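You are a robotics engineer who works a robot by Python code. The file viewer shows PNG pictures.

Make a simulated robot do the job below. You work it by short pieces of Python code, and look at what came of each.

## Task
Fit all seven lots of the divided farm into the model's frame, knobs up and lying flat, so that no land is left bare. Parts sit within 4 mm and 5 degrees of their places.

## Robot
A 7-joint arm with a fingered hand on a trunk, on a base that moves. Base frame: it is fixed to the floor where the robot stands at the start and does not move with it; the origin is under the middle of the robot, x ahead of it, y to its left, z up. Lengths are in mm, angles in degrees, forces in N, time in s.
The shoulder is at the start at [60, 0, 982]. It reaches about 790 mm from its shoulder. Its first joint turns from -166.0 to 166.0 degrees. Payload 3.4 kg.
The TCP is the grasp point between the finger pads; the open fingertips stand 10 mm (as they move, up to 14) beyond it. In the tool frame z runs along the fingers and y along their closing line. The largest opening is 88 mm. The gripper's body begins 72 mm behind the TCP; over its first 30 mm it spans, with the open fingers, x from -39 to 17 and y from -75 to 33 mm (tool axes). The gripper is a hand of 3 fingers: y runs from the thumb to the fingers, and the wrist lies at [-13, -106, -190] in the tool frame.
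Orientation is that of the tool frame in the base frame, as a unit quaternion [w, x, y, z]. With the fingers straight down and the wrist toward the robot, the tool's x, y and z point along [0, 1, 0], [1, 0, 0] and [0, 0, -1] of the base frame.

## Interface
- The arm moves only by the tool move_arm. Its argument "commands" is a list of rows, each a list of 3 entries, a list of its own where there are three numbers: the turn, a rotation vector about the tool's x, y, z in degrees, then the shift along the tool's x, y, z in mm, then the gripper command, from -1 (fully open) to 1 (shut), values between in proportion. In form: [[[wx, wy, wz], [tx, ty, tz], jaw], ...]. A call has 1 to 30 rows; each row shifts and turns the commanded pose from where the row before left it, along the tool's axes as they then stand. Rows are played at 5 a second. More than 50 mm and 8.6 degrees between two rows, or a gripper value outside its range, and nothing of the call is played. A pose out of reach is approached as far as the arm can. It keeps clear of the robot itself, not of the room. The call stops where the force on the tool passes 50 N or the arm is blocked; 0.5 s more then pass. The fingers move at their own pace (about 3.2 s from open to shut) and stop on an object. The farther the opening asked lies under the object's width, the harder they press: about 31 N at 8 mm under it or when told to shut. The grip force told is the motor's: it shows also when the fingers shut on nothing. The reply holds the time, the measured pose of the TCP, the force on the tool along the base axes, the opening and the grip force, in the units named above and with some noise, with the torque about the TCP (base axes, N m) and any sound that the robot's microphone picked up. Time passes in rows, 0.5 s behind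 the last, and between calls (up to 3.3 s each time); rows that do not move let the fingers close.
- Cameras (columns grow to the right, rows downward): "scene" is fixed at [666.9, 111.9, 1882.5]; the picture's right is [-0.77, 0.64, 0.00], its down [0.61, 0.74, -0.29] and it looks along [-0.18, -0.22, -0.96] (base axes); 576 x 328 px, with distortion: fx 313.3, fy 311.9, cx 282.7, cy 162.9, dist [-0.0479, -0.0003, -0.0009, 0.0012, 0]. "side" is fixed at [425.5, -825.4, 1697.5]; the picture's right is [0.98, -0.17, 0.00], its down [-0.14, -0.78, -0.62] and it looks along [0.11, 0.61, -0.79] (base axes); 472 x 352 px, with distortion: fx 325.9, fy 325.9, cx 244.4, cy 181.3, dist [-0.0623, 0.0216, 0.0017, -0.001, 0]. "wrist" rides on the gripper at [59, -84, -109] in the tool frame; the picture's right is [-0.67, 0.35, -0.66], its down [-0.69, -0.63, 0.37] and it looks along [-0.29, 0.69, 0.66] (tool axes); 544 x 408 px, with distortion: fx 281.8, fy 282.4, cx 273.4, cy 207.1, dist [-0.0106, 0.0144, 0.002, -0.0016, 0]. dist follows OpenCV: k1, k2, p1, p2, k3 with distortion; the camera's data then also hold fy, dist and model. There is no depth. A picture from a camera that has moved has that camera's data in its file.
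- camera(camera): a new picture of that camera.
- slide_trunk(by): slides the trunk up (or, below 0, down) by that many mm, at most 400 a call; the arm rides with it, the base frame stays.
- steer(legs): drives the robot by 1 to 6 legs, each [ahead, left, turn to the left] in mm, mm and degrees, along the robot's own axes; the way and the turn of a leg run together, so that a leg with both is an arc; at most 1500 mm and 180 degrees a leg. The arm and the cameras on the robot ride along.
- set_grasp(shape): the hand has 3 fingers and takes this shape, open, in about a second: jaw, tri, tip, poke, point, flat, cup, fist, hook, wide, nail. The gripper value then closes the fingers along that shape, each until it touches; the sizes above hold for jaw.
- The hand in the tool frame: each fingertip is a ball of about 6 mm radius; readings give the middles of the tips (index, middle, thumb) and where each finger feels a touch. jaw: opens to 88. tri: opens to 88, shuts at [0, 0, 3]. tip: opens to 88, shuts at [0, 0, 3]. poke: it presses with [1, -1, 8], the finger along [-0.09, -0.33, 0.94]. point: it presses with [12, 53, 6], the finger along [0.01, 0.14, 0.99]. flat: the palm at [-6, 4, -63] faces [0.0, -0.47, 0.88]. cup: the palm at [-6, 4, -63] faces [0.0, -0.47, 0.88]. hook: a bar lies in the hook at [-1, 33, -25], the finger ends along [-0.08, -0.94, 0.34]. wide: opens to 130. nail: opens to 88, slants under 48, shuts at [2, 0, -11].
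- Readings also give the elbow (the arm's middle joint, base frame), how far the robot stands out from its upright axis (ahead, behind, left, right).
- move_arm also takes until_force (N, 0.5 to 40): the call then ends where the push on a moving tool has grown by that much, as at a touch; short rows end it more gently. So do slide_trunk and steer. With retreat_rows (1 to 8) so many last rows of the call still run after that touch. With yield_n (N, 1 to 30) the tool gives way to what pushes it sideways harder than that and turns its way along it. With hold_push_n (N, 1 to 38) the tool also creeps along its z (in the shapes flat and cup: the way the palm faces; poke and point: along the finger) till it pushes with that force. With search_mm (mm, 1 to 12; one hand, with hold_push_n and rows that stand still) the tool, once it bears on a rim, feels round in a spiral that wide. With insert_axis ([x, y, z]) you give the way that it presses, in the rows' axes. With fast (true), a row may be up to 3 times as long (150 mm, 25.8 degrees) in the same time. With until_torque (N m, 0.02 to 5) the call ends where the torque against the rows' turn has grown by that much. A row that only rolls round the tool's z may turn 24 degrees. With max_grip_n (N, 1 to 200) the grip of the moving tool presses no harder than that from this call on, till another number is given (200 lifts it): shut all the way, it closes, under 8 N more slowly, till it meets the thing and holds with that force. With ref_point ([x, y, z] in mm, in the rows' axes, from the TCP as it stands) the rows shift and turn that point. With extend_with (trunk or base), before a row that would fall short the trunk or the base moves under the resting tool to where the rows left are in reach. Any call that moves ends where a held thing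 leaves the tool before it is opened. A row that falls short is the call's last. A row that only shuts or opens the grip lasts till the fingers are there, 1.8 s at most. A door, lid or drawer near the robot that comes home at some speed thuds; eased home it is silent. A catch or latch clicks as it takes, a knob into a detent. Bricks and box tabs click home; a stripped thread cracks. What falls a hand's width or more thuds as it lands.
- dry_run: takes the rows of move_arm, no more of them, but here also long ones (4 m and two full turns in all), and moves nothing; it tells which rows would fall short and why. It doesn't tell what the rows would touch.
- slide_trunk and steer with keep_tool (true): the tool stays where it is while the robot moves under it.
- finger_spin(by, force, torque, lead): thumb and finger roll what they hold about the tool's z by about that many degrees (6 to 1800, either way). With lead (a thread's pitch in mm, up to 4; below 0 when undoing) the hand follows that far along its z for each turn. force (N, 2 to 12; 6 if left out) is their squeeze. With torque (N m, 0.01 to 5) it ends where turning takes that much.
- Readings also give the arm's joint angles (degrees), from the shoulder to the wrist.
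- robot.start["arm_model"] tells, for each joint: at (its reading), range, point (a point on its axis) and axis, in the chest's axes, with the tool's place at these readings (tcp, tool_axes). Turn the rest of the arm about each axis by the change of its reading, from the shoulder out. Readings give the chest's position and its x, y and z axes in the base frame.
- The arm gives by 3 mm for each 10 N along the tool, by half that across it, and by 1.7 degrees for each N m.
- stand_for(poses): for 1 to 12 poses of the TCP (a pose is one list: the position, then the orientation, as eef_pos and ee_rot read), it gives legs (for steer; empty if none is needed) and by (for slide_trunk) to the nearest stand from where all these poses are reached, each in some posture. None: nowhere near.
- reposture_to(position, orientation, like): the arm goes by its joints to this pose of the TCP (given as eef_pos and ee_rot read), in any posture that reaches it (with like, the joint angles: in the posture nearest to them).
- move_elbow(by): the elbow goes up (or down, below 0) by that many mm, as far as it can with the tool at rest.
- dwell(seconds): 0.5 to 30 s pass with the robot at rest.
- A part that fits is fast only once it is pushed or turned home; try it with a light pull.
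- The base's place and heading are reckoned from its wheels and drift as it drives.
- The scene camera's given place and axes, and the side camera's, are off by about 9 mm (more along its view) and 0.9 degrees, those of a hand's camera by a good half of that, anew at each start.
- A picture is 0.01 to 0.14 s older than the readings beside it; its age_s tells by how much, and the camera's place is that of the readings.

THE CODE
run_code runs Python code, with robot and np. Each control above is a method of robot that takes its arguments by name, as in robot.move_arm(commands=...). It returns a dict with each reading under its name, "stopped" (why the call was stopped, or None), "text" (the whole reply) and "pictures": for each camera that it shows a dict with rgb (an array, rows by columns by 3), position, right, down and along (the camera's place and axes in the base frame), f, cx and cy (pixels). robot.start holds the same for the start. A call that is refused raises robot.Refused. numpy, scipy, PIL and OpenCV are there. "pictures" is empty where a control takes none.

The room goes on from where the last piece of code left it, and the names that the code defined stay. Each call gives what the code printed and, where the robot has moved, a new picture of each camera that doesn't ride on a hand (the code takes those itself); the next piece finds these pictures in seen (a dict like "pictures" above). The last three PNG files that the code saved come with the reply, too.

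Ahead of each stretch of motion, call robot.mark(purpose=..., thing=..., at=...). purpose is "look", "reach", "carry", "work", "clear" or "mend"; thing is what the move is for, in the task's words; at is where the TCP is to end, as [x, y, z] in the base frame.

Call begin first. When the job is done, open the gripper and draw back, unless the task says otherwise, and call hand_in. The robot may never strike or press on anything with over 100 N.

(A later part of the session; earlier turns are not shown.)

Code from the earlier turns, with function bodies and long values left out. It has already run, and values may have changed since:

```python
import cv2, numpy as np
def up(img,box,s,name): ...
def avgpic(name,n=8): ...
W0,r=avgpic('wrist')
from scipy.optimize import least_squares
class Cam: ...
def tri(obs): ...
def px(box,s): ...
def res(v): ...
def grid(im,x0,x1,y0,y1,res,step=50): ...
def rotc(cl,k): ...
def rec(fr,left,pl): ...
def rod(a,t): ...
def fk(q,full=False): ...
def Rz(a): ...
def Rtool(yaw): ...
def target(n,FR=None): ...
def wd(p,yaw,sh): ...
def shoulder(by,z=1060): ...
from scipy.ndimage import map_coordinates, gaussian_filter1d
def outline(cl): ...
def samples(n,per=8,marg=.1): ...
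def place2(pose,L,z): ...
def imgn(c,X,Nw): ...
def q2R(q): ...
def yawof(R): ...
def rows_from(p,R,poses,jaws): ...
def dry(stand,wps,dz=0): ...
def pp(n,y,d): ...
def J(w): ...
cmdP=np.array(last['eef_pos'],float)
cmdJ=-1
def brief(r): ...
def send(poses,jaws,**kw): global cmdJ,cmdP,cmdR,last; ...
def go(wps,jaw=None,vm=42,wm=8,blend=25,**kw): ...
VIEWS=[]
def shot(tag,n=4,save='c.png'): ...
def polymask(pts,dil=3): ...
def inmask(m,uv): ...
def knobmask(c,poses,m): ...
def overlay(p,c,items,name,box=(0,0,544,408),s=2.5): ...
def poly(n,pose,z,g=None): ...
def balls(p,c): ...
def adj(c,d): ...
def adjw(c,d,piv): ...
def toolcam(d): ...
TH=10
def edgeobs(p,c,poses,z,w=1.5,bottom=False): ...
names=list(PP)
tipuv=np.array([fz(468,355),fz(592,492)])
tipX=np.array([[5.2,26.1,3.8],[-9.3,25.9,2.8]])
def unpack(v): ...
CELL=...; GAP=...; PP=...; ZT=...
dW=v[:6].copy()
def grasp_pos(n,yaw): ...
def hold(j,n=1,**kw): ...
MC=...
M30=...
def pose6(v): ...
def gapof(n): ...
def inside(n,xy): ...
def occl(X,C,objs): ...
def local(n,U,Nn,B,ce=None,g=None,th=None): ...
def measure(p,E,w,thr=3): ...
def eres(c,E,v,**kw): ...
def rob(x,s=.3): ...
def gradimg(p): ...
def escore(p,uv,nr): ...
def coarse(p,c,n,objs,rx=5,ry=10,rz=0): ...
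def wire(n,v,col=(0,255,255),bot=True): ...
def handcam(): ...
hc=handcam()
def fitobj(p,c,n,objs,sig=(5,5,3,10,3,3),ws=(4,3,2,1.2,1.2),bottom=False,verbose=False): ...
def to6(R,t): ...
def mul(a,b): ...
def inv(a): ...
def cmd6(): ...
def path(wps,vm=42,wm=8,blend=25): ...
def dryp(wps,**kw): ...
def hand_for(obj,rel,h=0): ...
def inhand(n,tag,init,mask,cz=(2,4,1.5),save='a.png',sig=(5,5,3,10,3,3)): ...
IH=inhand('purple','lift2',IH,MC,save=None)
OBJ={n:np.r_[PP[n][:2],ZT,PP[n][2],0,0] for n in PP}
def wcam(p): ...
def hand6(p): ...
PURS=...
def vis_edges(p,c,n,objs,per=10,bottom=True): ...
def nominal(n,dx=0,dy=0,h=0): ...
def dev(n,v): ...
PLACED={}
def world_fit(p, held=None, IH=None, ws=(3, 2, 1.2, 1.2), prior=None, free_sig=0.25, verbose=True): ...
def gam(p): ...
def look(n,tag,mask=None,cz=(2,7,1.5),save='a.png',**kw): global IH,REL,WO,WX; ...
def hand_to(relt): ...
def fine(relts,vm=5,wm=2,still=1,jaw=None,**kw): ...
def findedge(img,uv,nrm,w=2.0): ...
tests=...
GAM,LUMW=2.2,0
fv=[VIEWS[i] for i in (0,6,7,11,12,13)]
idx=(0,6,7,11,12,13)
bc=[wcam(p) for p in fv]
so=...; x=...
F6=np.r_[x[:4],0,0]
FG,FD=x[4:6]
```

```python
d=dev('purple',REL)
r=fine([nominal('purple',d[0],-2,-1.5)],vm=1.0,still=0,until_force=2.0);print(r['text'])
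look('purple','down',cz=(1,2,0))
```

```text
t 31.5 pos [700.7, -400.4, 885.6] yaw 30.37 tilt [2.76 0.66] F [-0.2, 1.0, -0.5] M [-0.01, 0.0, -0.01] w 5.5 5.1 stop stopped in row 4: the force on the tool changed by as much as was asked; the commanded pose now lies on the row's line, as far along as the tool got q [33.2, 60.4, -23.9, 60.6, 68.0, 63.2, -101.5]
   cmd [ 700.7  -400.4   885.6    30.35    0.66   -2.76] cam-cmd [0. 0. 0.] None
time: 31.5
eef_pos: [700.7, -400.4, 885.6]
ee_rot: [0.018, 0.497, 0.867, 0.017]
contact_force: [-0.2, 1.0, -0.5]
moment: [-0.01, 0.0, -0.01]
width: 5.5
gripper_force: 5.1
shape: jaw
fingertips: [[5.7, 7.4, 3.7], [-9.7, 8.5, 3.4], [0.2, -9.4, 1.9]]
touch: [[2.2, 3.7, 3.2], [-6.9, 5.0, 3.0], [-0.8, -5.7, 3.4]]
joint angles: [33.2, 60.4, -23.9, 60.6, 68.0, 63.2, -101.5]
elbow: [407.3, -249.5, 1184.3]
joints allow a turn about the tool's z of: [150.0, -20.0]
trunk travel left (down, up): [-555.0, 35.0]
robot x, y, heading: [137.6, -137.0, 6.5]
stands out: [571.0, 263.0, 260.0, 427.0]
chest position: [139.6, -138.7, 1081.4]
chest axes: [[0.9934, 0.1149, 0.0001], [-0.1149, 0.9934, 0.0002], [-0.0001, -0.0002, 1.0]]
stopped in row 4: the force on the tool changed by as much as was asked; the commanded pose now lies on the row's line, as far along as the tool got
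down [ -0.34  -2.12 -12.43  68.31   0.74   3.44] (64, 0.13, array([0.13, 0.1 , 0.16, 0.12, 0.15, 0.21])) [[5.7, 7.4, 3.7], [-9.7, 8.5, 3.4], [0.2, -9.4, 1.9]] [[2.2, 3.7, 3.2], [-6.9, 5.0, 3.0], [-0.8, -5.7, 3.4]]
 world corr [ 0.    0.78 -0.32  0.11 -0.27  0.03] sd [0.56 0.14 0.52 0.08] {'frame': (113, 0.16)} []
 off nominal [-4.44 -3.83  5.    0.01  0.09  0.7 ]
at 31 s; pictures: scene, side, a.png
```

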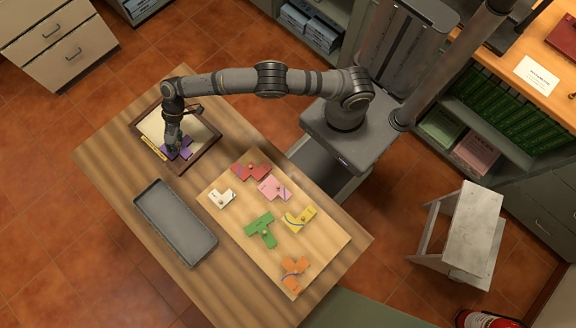

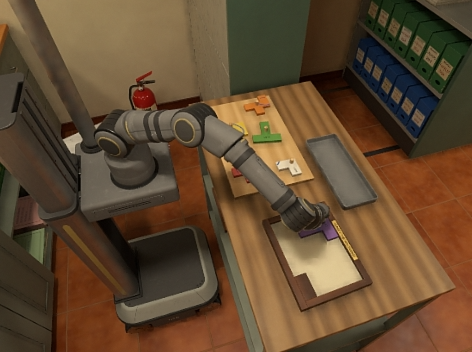

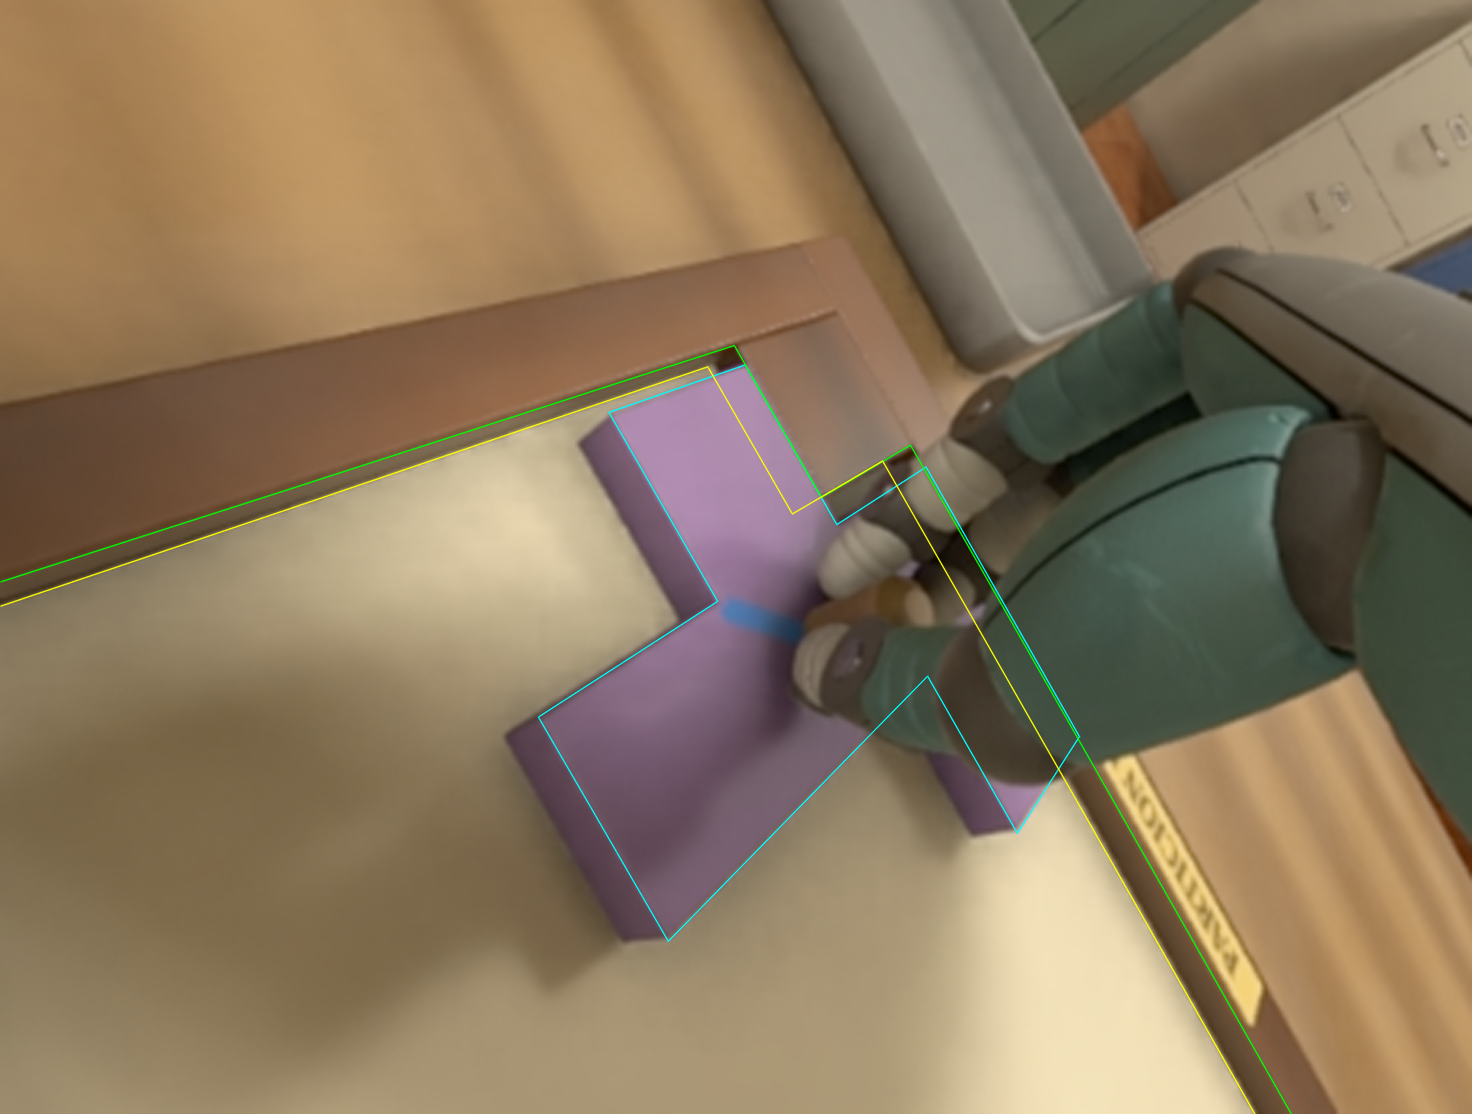

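```python
import time
t0=time.time()
BV=[W0]+[VIEWS[i] for i in (0,1,2,3,5,6,7,8,11,12,15)];bidx=[-1,0,1,2,3,5,6,7,8,11,12,15];print([p['tag'] for p in BV])
for p in BV:p['rgbf']=p['rgbf'].astype(np.float32)
bb=[Cam(p) for p in BV];nv=len(BV)
x=np.r_[dW,np.zeros(6*nv),np.concatenate([PP[n] for n in names]),ZT,CELL,GAP,682,-471,871,8.6,.8,8.2,PURS[6],-0.2,-3.8,0.1]
def unp(x):
    k=6+6*nv;cs=[adjw(adj(b,x[:6]),x[6+6*i:12+6*i],b.t) for i,b in enumerate(bb)];z,ce,g=x[k+21:k+24]
    O={n:np.r_[x[k+3*i:k+3*i+2],z,x[k+3*i+2],0,0] for i,n in enumerate(names)};k+=24
    O['frame']=np.r_[x[k:k+4],0,0];fg,fd=x[k+4:k+6];Os=[]
    for i in bidx:
        o=dict(O)
        if i in(6,7,8):o['purple']=x[k+6:k+12]
        elif i==15:o['purple']=mul(O['frame'],[ce+x[k+12],2*ce+x[k+13],10-fd,90+x[k+14],0,0])
        elif i>3:del o['purple']
        Os.append(o)
    return cs,Os,z,ce,g,fg,fd
HELD={5:[.2,-3.35,-14.31,53.46,4.32,2.48],11:[.8,-2.1,-14,66.8,1.6,1.5],12:[-.15,-1.9,-12.8,68.4,.5,2.9]}
for w in (3,2,1.3,1.2):
    cs,Os,ZT,CELL,GAP,FG,FD=unp(x);EE=[]
    for i,p,c,o in zip(bidx,BV,cs,Os):
        al=dict(o)
        if i in HELD:al['purple']=mul(hand6(p),HELD[i])
        Es=[]
        for n in o:
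            if n=='frame' and i in(1,2,3,5):continue
            E=vis_edges(p,c,n,al,per=6,bottom=(n=='frame'))
            if n=='frame' and i<=0:kk=~(E['near']&(E['B']==0));E={a:(b[kk] if a!='n' else b) for a,b in E.items()}
            E=measure(p,E,w if i>0 else min(w,1.5))
            if len(E['U'])>3:Es.append(E)
        EE.append(Es)
    def f(x):
        cs,Os,z,ce,g,fg,fd=unp(x);r=[]
        for c,o,Es in zip(cs,Os,EE):
            for E in Es:r.append(.7*rob(eres(c,E,o[E['n']],ce=ce,g=-fg if E['n']=='frame' else g,th=fd),.3*w))
        r+=[x[:6]/[4,4,5,.4,.4,.4],x[6:12]/[4,4,.8,.15,.15,.4],x[12:6+6*nv]/np.tile([.8,.8,.8,.15,.15,.15],nv-1),(toolcam(x[:6]).proj(tipX)-tipuv).ravel()]
        return np.concatenate(r)
    so=least_squares(f,x,max_nfev=8);x=so.x
XB=x.copy();cs,Os,ZT,CELL,GAP,FG,FD=unp(x);sd=np.sqrt(np.diag(np.linalg.inv(so.jac.T@so.jac)));k=6+6*nv
print(dW.round(2),x[:6].round(2),sd[:6].round(2));print(np.c_[bidx,x[6:k].reshape(-1,6)].round(2));print(x[k+21:].round(2));print(sd[k+21:].round(2));print(time.time()-t0)
for i,c,o,Es in zip(bidx,cs,Os,EE):
    for E in Es:
        if E['n']=='frame':
            e=eres(c,E,o['frame']);print(i,[(int(i),int(b),int(((E['I']==i)&(E['B']==b)).sum()),round(float(np.median(e[(E['I']==i)&(E['B']==b)])),2)) for i,b in sorted(set(zip(E['I'],E['B'])))])
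overlay(gam(BV[-1]),cs[-1],wire('frame',Os[-1]['frame'],(0,255,0))+wire('purple',Os[-1]['purple']),'a.png',(140,130,400,400),5);
```

```text
['w0', 'w1', 'mid', 'pre_purple', 'at_purple', 'lift_purple', 'over_purple', 'pre_purple2', 'at', 'lift2', 'hover', 'down']
code14:9: RuntimeWarning: invalid value encountered in cast
  u=np.round(uv).astype(int);ins=(u[:,0]>3)&(u[:,0]<540)&(u[:,1]>3)&(u[:,1]<404)
[-2.54  2.42  2.12 -0.81  0.09 -0.29] [-2.28  2.85  2.97 -0.66 -0.   -0.37] [0.48 0.62 1.73 0.12 0.07 0.12]
[[-1.   -0.04 -0.32  0.54 -0.04  0.02  0.07]
 [ 0.    0.56 -0.24 -0.62 -0.04 -0.07  0.01]
 [ 1.   -0.25 -0.52  0.01  0.02  0.1  -0.  ]
 [ 2.    0.52  0.44 -0.04 -0.08  0.05 -0.18]
 [ 3.   -0.2   0.28  1.2  -0.11 -0.03  0.05]
 [ 5.   -0.28 -0.18 -1.16  0.06  0.09  0.07]
 [ 6.   -1.11  0.15  1.03  0.12  0.01  0.01]
 [ 7.    0.92 -0.35  0.3  -0.09  0.01 -0.05]
 [ 8.   -0.44  0.34 -0.13  0.03  0.03  0.05]
 [11.   -0.47 -0.2  -0.54 -0.    0.09  0.05]
 [12.   -0.33 -0.1  -0.09  0.04  0.04  0.01]
 [15.    1.08  0.39 -0.49  0.06  0.01 -0.05]]
[ 874.86   33.92    0.57  683.11 -470.89  869.94    8.8     0.73    8.96  645.22 -323.53  877.29   99.5   -19.76   -3.04    0.21   -4.07    0.31]
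[1.03 0.07 0.03 1.6  0.63 1.01 0.18 0.16 0.15 1.24 0.55 0.99 0.22 0.28 0.17 0.3  0.27 0.19]
16.781912088394165
-1 [(3, 1, 11, 0.07), (4, 0, 5, -0.1), (5, 1, 5, -0.13), (6, 0, 24, 0.03), (7, 0, 7, -0.05)]
0 [(0, 1, 5, -0.18), (1, 0, 12, 0.05), (2, 1, 15, 0.01), (3, 1, 18, 0.1), (4, 0, 6, -0.02), (5, 1, 6, -0.14), (6, 0, 24, -0.02), (7, 0, 17, 0.03)]
6 [(3, 1, 22, 0.04), (4, 0, 5, 0.24), (5, 0, 3, -0.05), (5, 1, 3, -0.32)]
7 [(3, 0, 3, -0.1), (3, 1, 18, 0.01), (6, 0, 11, 0.0)]
8 [(3, 0, 3, 0.01), (3, 1, 20, -0.02), (6, 0, 10, -0.06)]
11 [(3, 1, 21, 0.0), (6, 0, 15, 0.0)]
12 [(3, 0, 1, 0.01), (3, 1, 15, -0.02), (4, 0, 5, -1.32), (6, 0, 19, -0.36), (6, 1, 19, 0.09)]
15 [(3, 0, 1, 0.14), (3, 1, 15, -0.01), (4, 0, 6, -0.93), (5, 0, 6, 0.12), (6, 0, 19, -0.16), (6, 1, 18, 0.04)]
at 31 s; pictures: a.png
```

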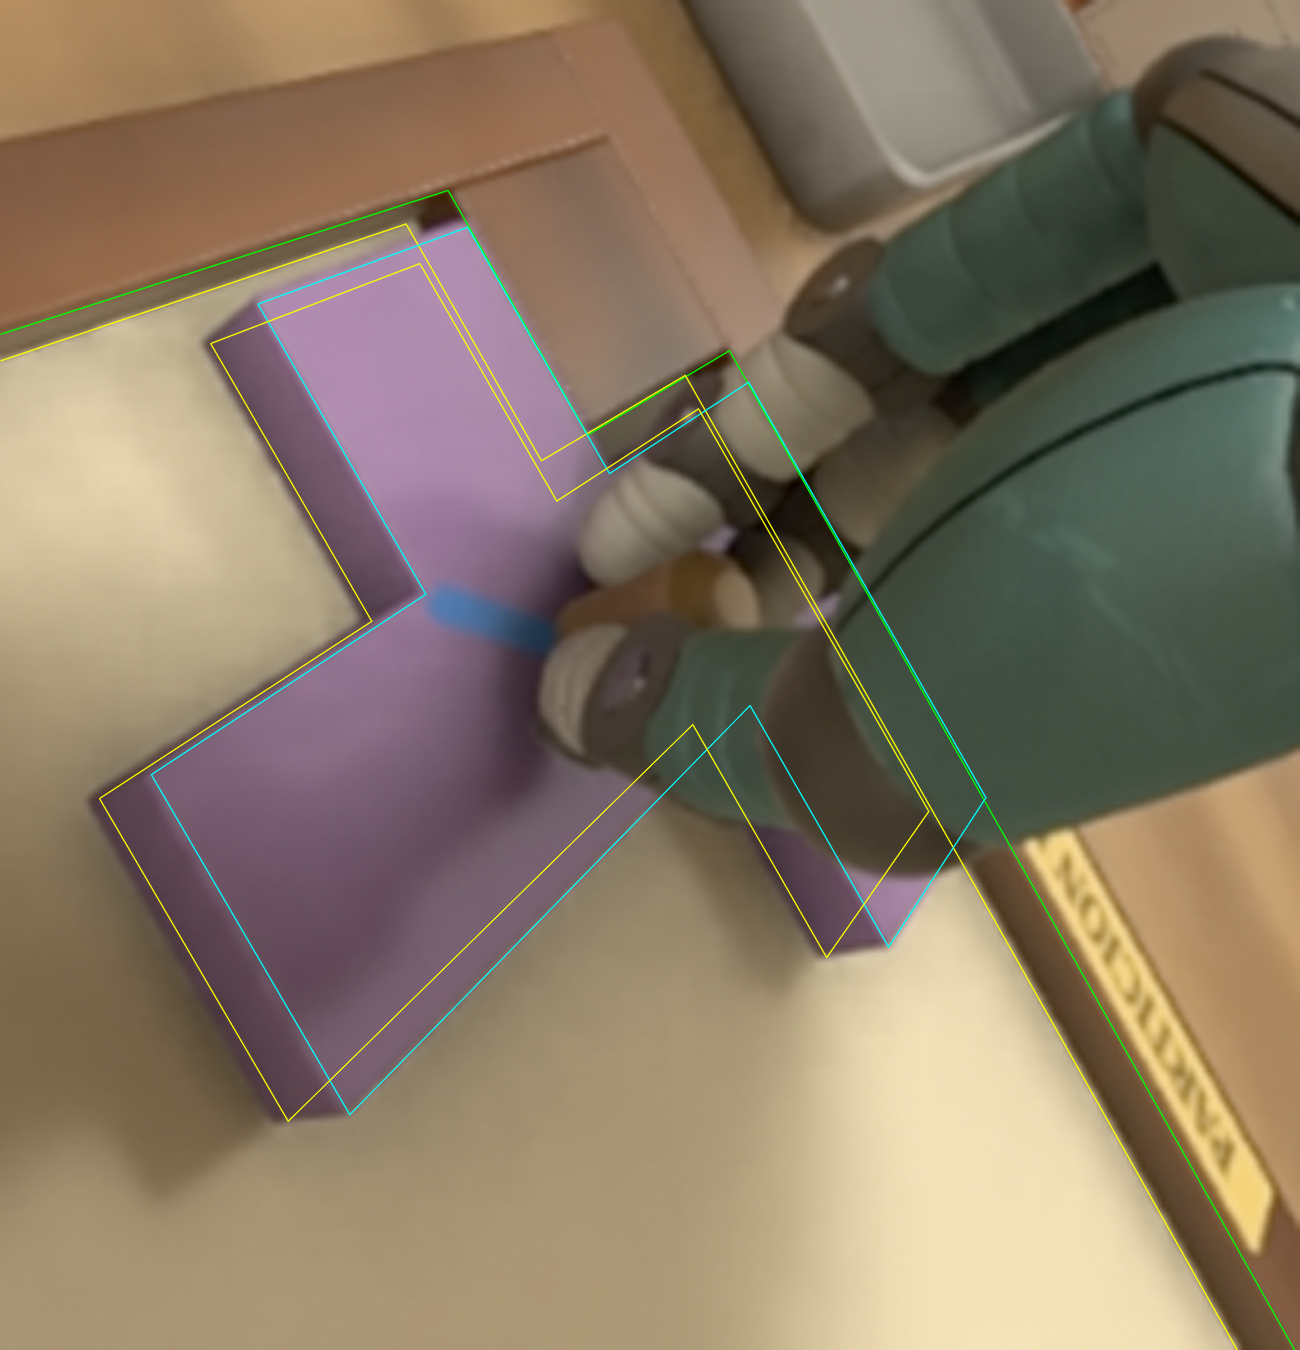

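```python
k=6+6*nv;x=XB.copy();x[k+24]-=2;x[k+26]+=2
def runb(x,ws):
  global ZT,CELL,GAP,FG,FD,EE,w
  for w in ws:
    cs,Os,ZT,CELL,GAP,FG,FD=unp(x);EE=[]
    for i,p,c,o in zip(bidx,BV,cs,Os):
        al=dict(o)
        if i in HELD:al['purple']=mul(hand6(p),HELD[i])
        Es=[]
        for n in o:
            if n=='frame' and i in(1,2,3,5):continue
            sp=(i==15 and n=='purple')
            E=vis_edges(p,c,n,al,per=20 if sp else 6,bottom=(n=='frame'))
            if n=='frame':
                kk=~(E['near']&(E['B']==0)) if i<=0 else ~((E['I']==4)&(i>=12))
                E={a:(b[kk] if a!='n' else b) for a,b in E.items()}
            E=measure(p,E,w if i>0 else min(w,1.5))
            if len(E['U'])>3:Es.append(E)
        EE.append(Es)
    so=least_squares(f,x,max_nfev=15);x=so.x
  return x,so
x,so=runb(x,(4,3,2,1.5))
XB=x.copy();cs,Os,ZT,CELL,GAP,FG,FD=unp(x);sd=np.sqrt(np.diag(np.linalg.inv(so.jac.T@so.jac)))
print(dW.round(2),x[:6].round(2),sd[:6].round(2));print(np.c_[bidx,x[6:k].reshape(-1,6)].round(2));print(x[k+21:].round(2));print(sd[k+21:].round(2))
for i,c,o,Es in zip(bidx,cs,Os,EE):
    for E in Es:
        if E['n']=='frame' or i==15:
            e=eres(c,E,o[E['n']]);print(i,[(int(i),int(b),int(((E['I']==i)&(E['B']==b)).sum()),round(float(np.median(e[(E['I']==i)&(E['B']==b)])),2)) for i,b in sorted(set(zip(E['I'],E['B'])))])
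overlay(gam(BV[-1]),cs[-1],wire('frame',Os[-1]['frame'],(0,255,0))+wire('purple',Os[-1]['purple']),'a.png',(140,130,400,400),5);
up(gam(BV[-1])['rgb'],(170,130,310,250),10,'b.png')
```

```text
[-2.54  2.42  2.12 -0.81  0.09 -0.29] [-2.28  2.96  3.46 -0.64  0.   -0.4 ] [0.48 0.62 1.76 0.13 0.08 0.12]
[[-1.   -0.22 -0.38  0.51 -0.04  0.01  0.05]
 [ 0.    0.5  -0.22 -0.56 -0.04 -0.05 -0.02]
 [ 1.   -0.29 -0.45  0.05  0.02  0.09 -0.01]
 [ 2.    0.5   0.37  0.04 -0.06  0.02 -0.18]
 [ 3.   -0.14  0.24  1.29 -0.09 -0.04  0.04]
 [ 5.   -0.22 -0.2  -1.02  0.08  0.09  0.06]
 [ 6.   -1.13 -0.06  1.06  0.13  0.03  0.02]
 [ 7.    0.82 -0.4   0.47 -0.1   0.03 -0.05]
 [ 8.   -0.55  0.34  0.04 -0.01  0.04  0.05]
 [11.   -0.57 -0.25 -0.53 -0.01  0.06  0.04]
 [12.   -0.21  0.32 -0.19  0.06  0.04  0.  ]
 [15.    1.31  0.34 -1.16  0.04 -0.08 -0.  ]]
[ 874.65   33.93    0.58  682.81 -470.65  870.38    8.79    0.53    8.92  645.46 -323.73  877.16   99.57  -19.71   -2.95   -0.05   -4.07    0.32]
[1.05 0.07 0.03 1.63 0.64 1.04 0.19 0.19 0.19 1.26 0.56 1.01 0.24 0.34 0.2  0.32 0.25 0.14]
-1 [(3, 1, 11, 0.05), (4, 0, 5, -0.14), (5, 1, 5, -0.15), (6, 0, 24, 0.01), (7, 0, 7, -0.09)]
0 [(0, 1, 5, -0.23), (1, 0, 12, 0.04), (2, 1, 15, 0.03), (3, 1, 18, 0.09), (4, 0, 6, -0.04), (5, 1, 6, -0.18), (6, 0, 24, 0.02), (7, 0, 17, 0.04)]
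6 [(3, 1, 22, 0.04), (4, 0, 4, 0.42), (5, 0, 3, -0.18), (5, 1, 3, -0.46)]
7 [(3, 0, 3, -0.1), (3, 1, 18, 0.0), (6, 0, 11, -0.04)]
8 [(3, 0, 2, -0.04), (3, 1, 21, -0.01), (6, 0, 10, -0.11)]
11 [(3, 1, 21, 0.01), (6, 0, 15, 0.03)]
12 [(3, 0, 1, -0.04), (3, 1, 14, -0.01), (6, 0, 19, -0.86), (6, 1, 19, 0.1)]
15 [(2, 0, 20, 0.08), (3, 0, 20, -0.68), (4, 0, 20, 0.2), (6, 0, 20, -0.09), (7, 0, 29, -0.06), (8, 0, 7, 0.12), (9, 0, 10, 0.05)]
15 [(3, 0, 1, -0.01), (3, 1, 15, -0.0), (5, 0, 6, 0.28), (6, 0, 18, -0.15), (6, 1, 18, 1.26)]
at 31 s; pictures: a.png, b.png
```

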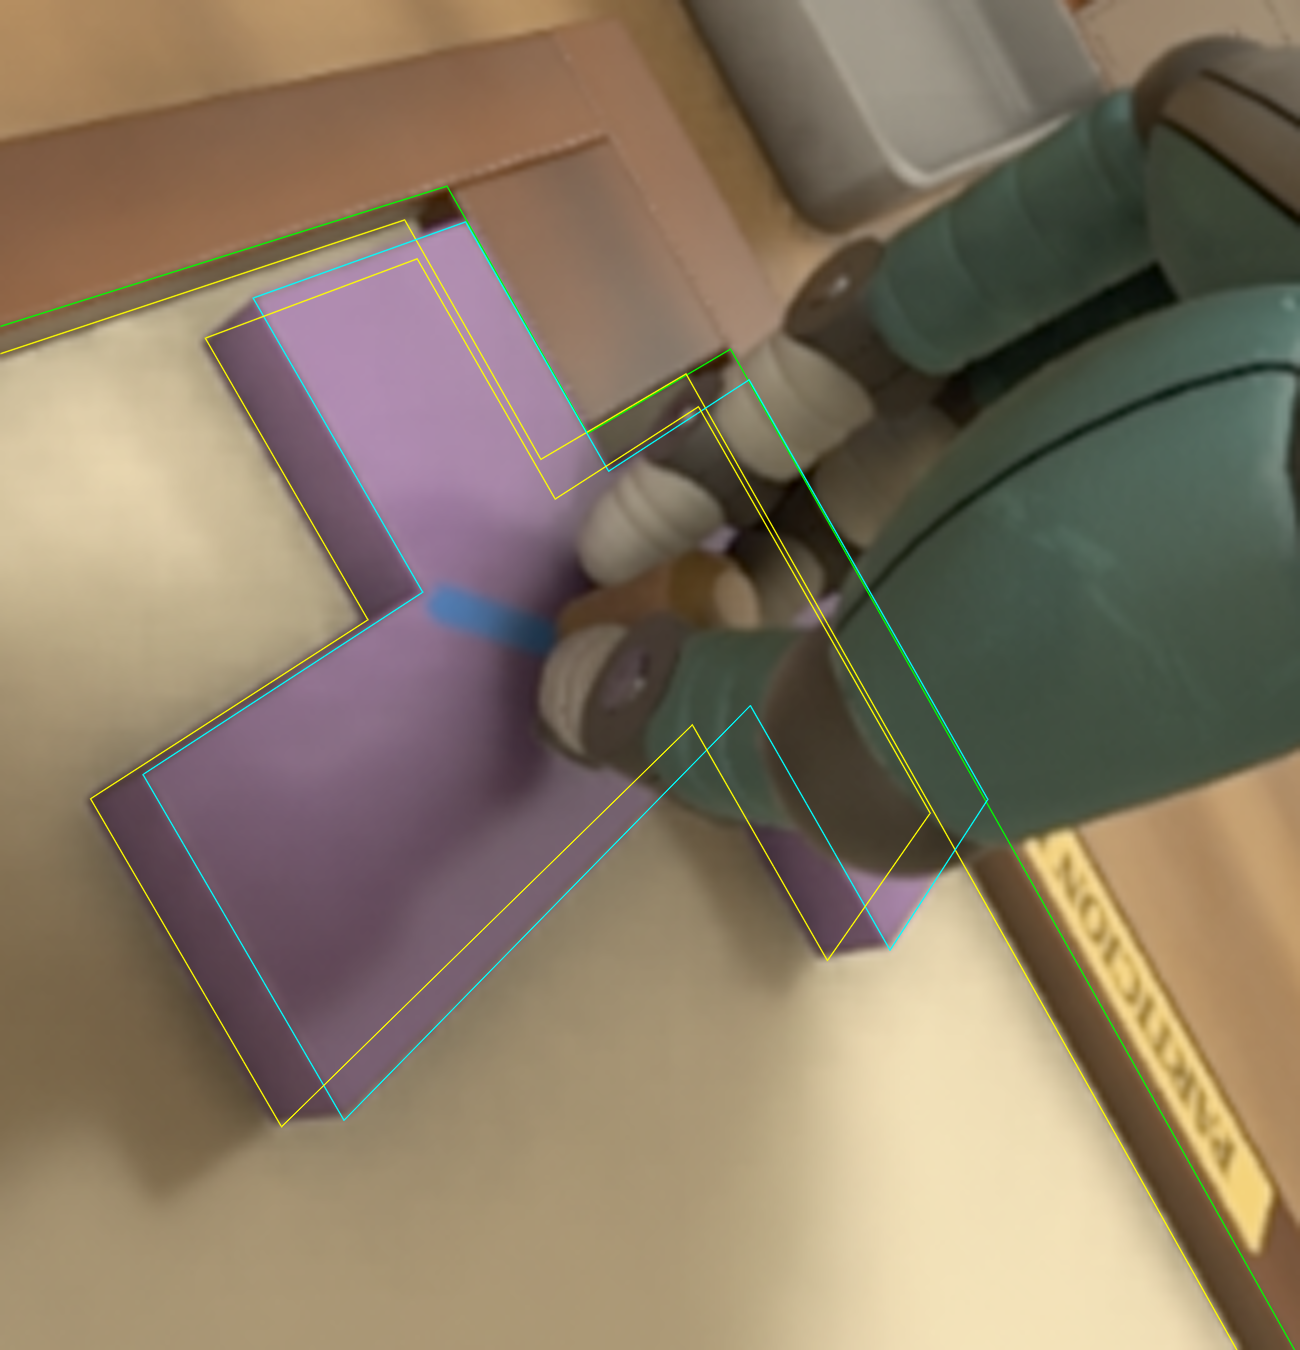

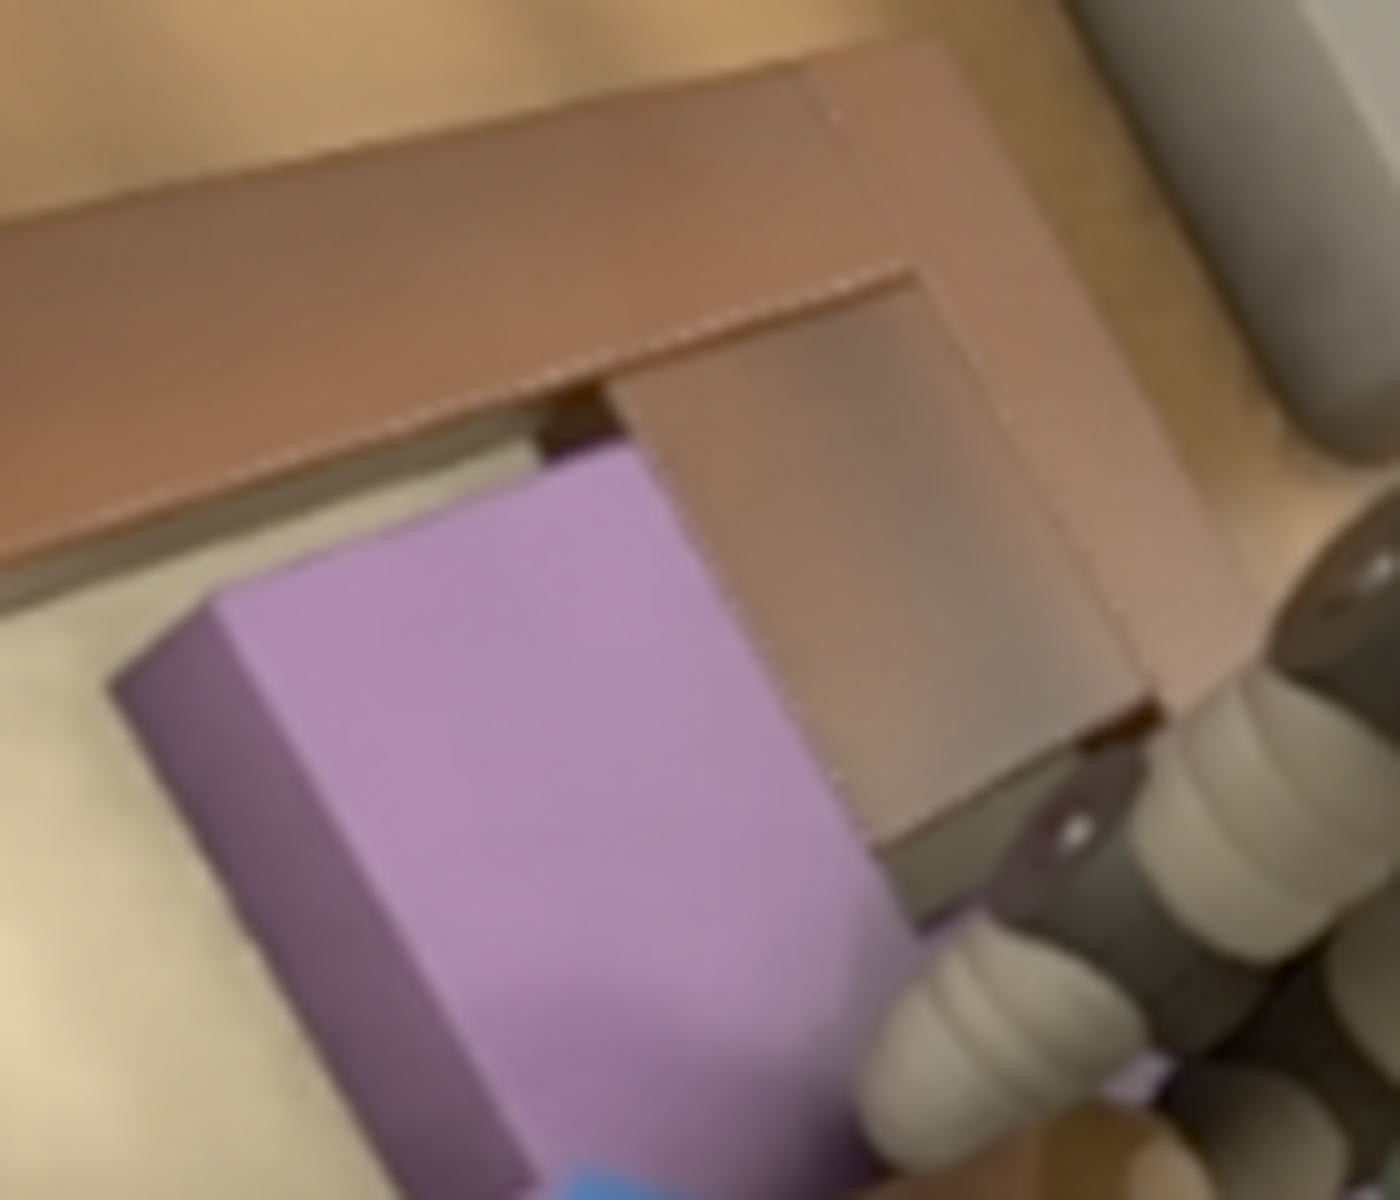

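```python
FGB,DB=1.0,1.2;FD=10.0
def isblock(U,Nn):
    return ((np.abs(Nn[:,0])>.5)&(np.abs(U[:,0])<2.4)),((np.abs(Nn[:,1])>.5)&(np.abs(U[:,1])<3.4))
def local(n,U,Nn,B,ce=None,g=None,th=None,gb=None,db=None):
    ce=CELL if ce is None else ce;g=gapof(n) if g is None else g
    if n!='frame':return np.c_[U*ce-Nn*g,-TH*B]
    th=FD if th is None else th;gb=FGB if gb is None else gb;db=DB if db is None else db
    bx,by=isblock(U,Nn);G=np.c_[np.where(bx,-gb,g),np.where(by,-gb,g)]
    return np.c_[U*ce-Nn*G,-th*B-(1-B)*db*(bx|by)]
def f(x):
    cs,Os,z,ce,g,fg,fd=unp(x);r=[]
    for c,o,Es in zip(cs,Os,EE):
        for E in Es:r.append(.7*rob(eres(c,E,o[E['n']],ce=ce,g=-fg if E['n']=='frame' else g,th=fd,gb=x[-2],db=x[-1]),.3*w))
    r+=[x[:6]/[4,4,5,.4,.4,.4],x[6:12]/[4,4,.8,.15,.15,.4],x[12:6+6*nv]/np.tile([.8,.8,.8,.15,.15,.15],nv-1),(toolcam(x[:6]).proj(tipX)-tipuv).ravel()]
    R,t=pose6(Os[0]['frame']);ax,ay,bx,by=2.5*ce+fg,3.5*ce+fg,1.5*ce+x[-2],2.5*ce+x[-2]
    for j,uv,X in ((11,f10(534,436),(bx,ay,-fd)),(11,f10(606,386),(bx,ay,-x[-1])),(11,f10(918,270),(ax,ay,0)),(11,f10(1152,696),(ax,by,-x[-1])),
                   (6,f8(553,259),(ax,ay,0)),(6,f8(446,665),(bx,by,-x[-1])),(6,f8(402,680),(bx,by,-fd)),(7,fq(340,429),(-ax,ay,0))):
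        r.append((cs[j].proj(R@X+t)-uv)/.4)
    return np.concatenate(r)
f10=px((170,130),10);f8=px((180,195),8);fq=px((60,300),4)
x=np.r_[XB,FGB,DB];x[k+29]=10;x[k+26]+=1.5
for ww in (3,2,1.5,1.5):
    x,so=runb(x,(ww,));FGB,DB=x[-2:]
XB2=x.copy();cs,Os,ZT,CELL,GAP,FG,FD=unp(x);sd=np.sqrt(np.diag(np.linalg.inv(so.jac.T@so.jac)))
print(dW.round(2),x[:6].round(2),sd[:6].round(2));print(np.c_[bidx,x[6:k].reshape(-1,6)].round(2));print(x[k+21:].round(2));print(sd[k+21:].round(2));print((so.fun[-16:]*.4).round(1))
for i,c,o,Es in zip(bidx,cs,Os,EE):
    for E in Es:
        if E['n']=='frame' or i==15:
            e=eres(c,E,o[E['n']]);print(i,[(int(i),int(b),int(((E['I']==i)&(E['B']==b)).sum()),round(float(np.median(e[(E['I']==i)&(E['B']==b)])),2)) for i,b in sorted(set(zip(E['I'],E['B'])))])
overlay(gam(BV[-1]),cs[-1],wire('frame',Os[-1]['frame'],(0,255,0))+wire('purple',Os[-1]['purple']),'a.png',(140,130,400,400),5);
```

```text
[-2.54  2.42  2.12 -0.81  0.09 -0.29] [-2.26  3.06  3.56 -0.61  0.   -0.42] [0.48 0.62 1.75 0.13 0.08 0.12]
[[-1.   -0.08 -0.47  0.5  -0.04  0.02  0.06]
 [ 0.    0.64 -0.26 -0.52 -0.04 -0.05 -0.01]
 [ 1.   -0.29 -0.43  0.06  0.03  0.09 -0.01]
 [ 2.    0.48  0.38  0.09 -0.05  0.03 -0.18]
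 [ 3.   -0.17  0.24  1.33 -0.09 -0.03  0.04]
 [ 5.   -0.25 -0.19 -0.99  0.08  0.09  0.06]
 [ 6.   -1.08  0.01  0.98  0.15  0.02 -0.01]
 [ 7.    0.93 -0.37  0.46 -0.09  0.02 -0.07]
 [ 8.   -0.43  0.37  0.    0.01  0.03  0.03]
 [11.   -0.47 -0.23 -0.51 -0.    0.07  0.02]
 [12.   -0.18  0.26 -0.18  0.06  0.04 -0.01]
 [15.    0.82  0.23 -1.2  -0.   -0.11  0.1 ]]
[ 874.61   33.93    0.58  683.14 -470.65  870.2     8.74    0.43    8.8   645.65 -323.7   877.11   99.59  -19.69   -2.94   -0.75   -3.97    0.5     1.19
    1.07]
[1.04 0.07 0.03 1.64 0.63 1.02 0.18 0.19 0.18 1.25 0.55 1.   0.23 0.33 0.2  0.27 0.23 0.13 0.21 0.27]
[-0.6  0.1 -0.5 -0.7  0.8  0.4 -0.2  0.1  0.3  0.5 -0.2 -0.3 -0.8 -0.3 -0.   0.1]
-1 [(3, 1, 11, 0.01), (6, 0, 24, 0.0), (7, 0, 7, -0.13)]
0 [(0, 1, 5, 0.01), (2, 1, 15, -0.04), (3, 1, 18, -0.01), (6, 0, 24, 0.01), (7, 0, 17, 0.03)]
6 [(3, 1, 22, 0.08), (5, 0, 3, -0.3), (5, 1, 3, 0.41)]
7 [(3, 0, 3, -0.2), (3, 1, 18, 0.01), (6, 0, 11, -0.02)]
8 [(3, 0, 2, -0.13), (3, 1, 21, 0.0), (6, 0, 10, -0.11)]
11 [(3, 1, 21, 0.02), (6, 0, 15, 0.01)]
12 [(3, 0, 1, -0.19), (3, 1, 14, -0.0), (6, 0, 19, -0.15), (6, 1, 19, 0.09)]
15 [(2, 0, 20, 0.09), (3, 0, 20, -0.67), (4, 0, 20, 0.17), (6, 0, 20, -0.1), (7, 0, 29, -0.05), (8, 0, 7, 0.19), (9, 0, 10, -0.0)]
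15 [(3, 0, 1, -0.22), (3, 1, 15, 0.08), (5, 0, 6, 0.48), (6, 0, 18, -0.43), (6, 1, 18, 0.86)]
at 31 s; pictures: a.png
```

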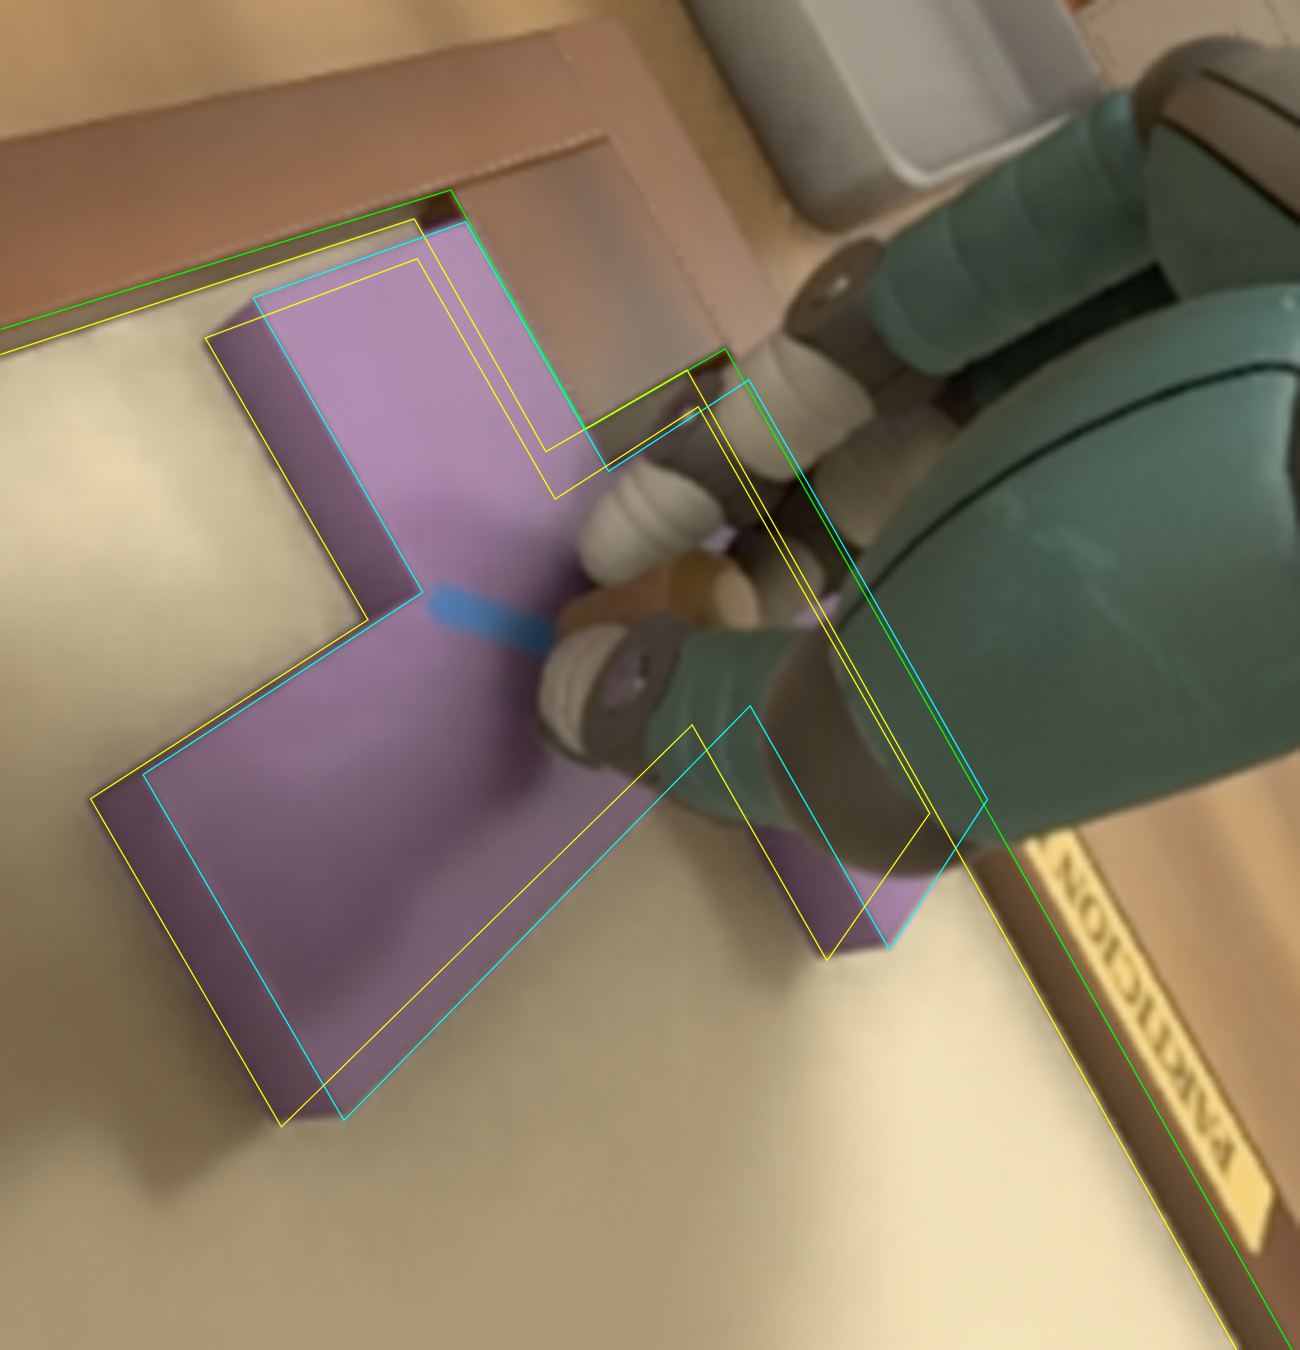

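```python
GAM=1.4
for ww in (1.5,1.5):
    x,so=runb(x,(ww,));FGB,DB=x[-2:]
XB2=x.copy();cs,Os,ZT,CELL,GAP,FG,FD=unp(x);print(x[:6].round(2),x[k+21:].round(2))
dW=x[:6].copy();hc=handcam();F6=Os[0]['frame'].copy();OBJ={n:Os[0][n].copy() for n in names}
def onfloor(rel):
    # slide along the line of sight to floor height
    C=mul(inv(WO['frame']),np.r_[hc.t,0,0,0])[:3];d=rel[:3]-C;r=rel.copy();r[:3]=C+d*(TH-FD-C[2])/d[2];r[4:]=0;return r
look('purple','down',cz=(1.5,1,1.5),save=None);d=dev('purple',onfloor(REL));print(d.round(2))
def nudge(dx,dy,dz=0,dyaw=0,vm=2,still=1,**kw):
    t=cmd6();t[:3]+=Rz(F6[3])@[dx,dy,dz];t[3]+=dyaw;ps=path([t],vm,1,1);ps+=[ps[-1]]*still
    r=send(ps,[cmdJ]*len(ps),**kw);print('   meas-cmd',(np.array(r['eef_pos'])-cmdP).round(1),r.get('mean force'));return r
r=nudge(2.0-d[0],-.2-d[1],0.3,still=2)
look('purple','slid');print(dev('purple',onfloor(REL)).round(2))
```

```text
[-2.29  2.95  3.39 -0.63  0.01 -0.42] [ 874.57   33.93    0.53  683.17 -470.77  870.06    8.73    0.61    8.57  645.57 -323.6   877.15   99.58  -19.63   -3.03   -0.83   -3.7     0.51    1.24
    1.02]
down [  0.7   -2.69 -13.43  68.65   0.78   3.19] (64, 0.11, array([0.12, 0.1 , 0.15, 0.11, 0.13, 0.2 ])) [[5.7, 7.4, 3.7], [-9.7, 8.5, 3.4], [0.2, -9.4, 1.9]] [[2.2, 3.7, 3.2], [-6.9, 5.0, 3.0], [-0.8, -5.7, 3.4]]
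 world corr [-0.23  0.41  0.    0.05  0.01  0.  ] sd [0.83 0.14 0.78 0.09] {'frame': (99, 0.11)} []
 off nominal [-1.88 -4.15  1.3   0.3  -0.06  0.4 ]
[-0.66 -4.42 -0.    0.3   0.    0.  ]
t 32.9 pos [703.0, -396.0, 885.8] yaw 30.38 tilt [2.91 0.71] F [-0.4, -0.2, 0.4] M [0.0, 0.02, -0.03] w 5.7 5.0 stop None q [32.7, 60.0, -23.7, 61.3, 68.0, 62.6, -101.5]
   meas-cmd [ 0.3 -0.2 -0.1] [0.19, -0.28, -0.11]
slid [  0.93  -3.04 -13.9   69.2    0.75   2.65] (63, 0.08, array([0.12, 0.09, 0.14, 0.12, 0.13, 0.2 ])) [[5.7, 7.4, 3.7], [-9.7, 8.5, 3.4], [0.2, -9.4, 1.9]] [[2.2, 4.4, 2.8], [-7.2, 4.5, 2.8], [-0.4, -6.4, 3.3]]
 world corr [-0.75  0.4  -0.26 -0.06 -0.03  0.06] sd [0.93 0.28 0.79 0.09] {'frame': (77, 0.1)} []
 off nominal [ 0.64  0.41  1.11  0.92  0.1  -0.12]
[ 1.69  0.18 -0.    0.92  0.    0.  ]
at 33 s; pictures: scene, side, a.png
```

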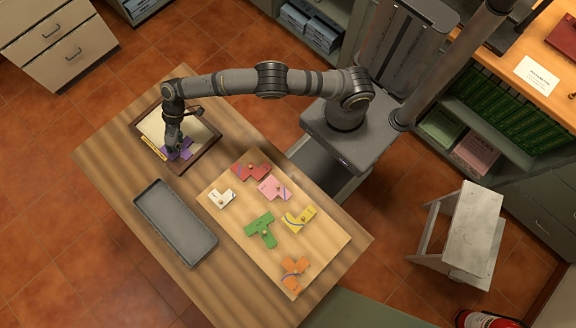

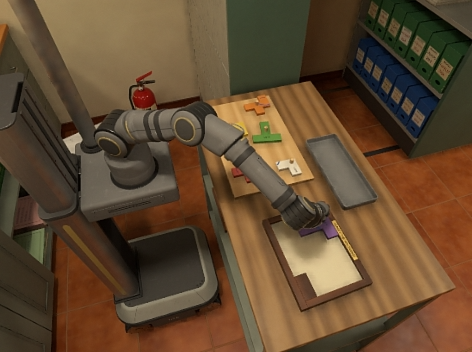

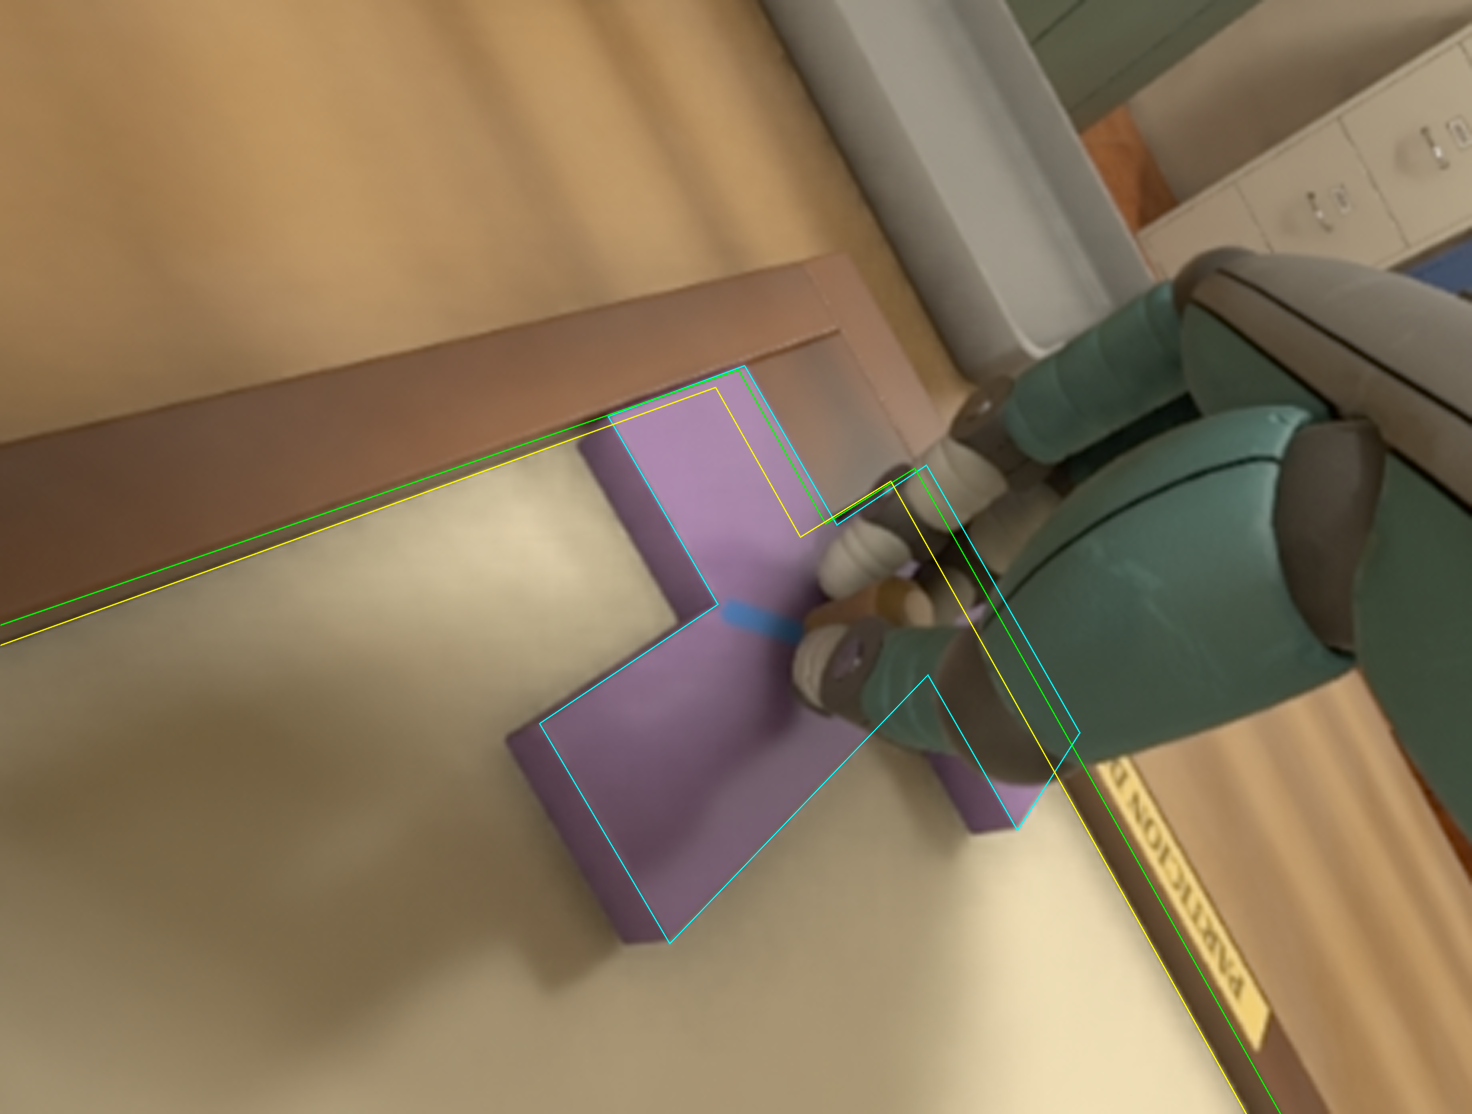

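```python
robot.mark(purpose='clear',thing='purple lot',at=(cmdP+[0,0,45]).tolist())
r=hold(J(26),1)
M26=M30|MC
look('purple','released',mask=M26,cz=(1.5,2,1.5));PLACED['purple']=onfloor(REL);print(dev('purple',PLACED['purple']).round(2))
KH=np.array([1.3,-1.6,-11.0])
def pre(n,yaw,h):
    g=hand_for(OBJ[n],OBJ[n][3]-yaw,h);g[3]=yaw;return g
c6=cmd6();wps=[np.r_[c6[:2],c6[2]+55,c6[3:]],pre('pink',78,55),pre('pink',78,22)]
dryp(wps)
t=mul(F6,nominal('pink'));dryp(wps+[pre('pink',78,55),(t[0],t[1],940,-9),(t[0],t[1],885,-9)])
```

```text
t 34.3 pos [702.9, -395.9, 885.6] yaw 30.38 tilt [2.91 0.71] F [0.4, 0.0, -0.8] M [0.02, 0.01, 0.0] w 24.2 0.0 stop None q [32.7, 60.0, -23.7, 61.3, 68.0, 62.6, -101.5]
released [  0.68  -3.05 -13.56  68.93   0.65   2.89] (49, 0.06, array([0.21, 0.12, 0.41, 0.28, 0.57, 0.3 ])) [[5.2, 18.5, 4.2], [-9.0, 19.1, 3.6], [0.0, -19.4, 2.3]] None
 world corr [-0.79  0.33 -0.27 -0.04 -0.02  0.05] sd [0.93 0.29 0.8  0.09] {'frame': (73, 0.1)} []
 off nominal [ 0.39  0.43  1.22  0.65 -0.08  0.08]
[ 1.54  0.17 -0.    0.65  0.    0.  ]
13 every row is in reach
25 every row is in reach
at 34 s; pictures: scene, side, a.png
```

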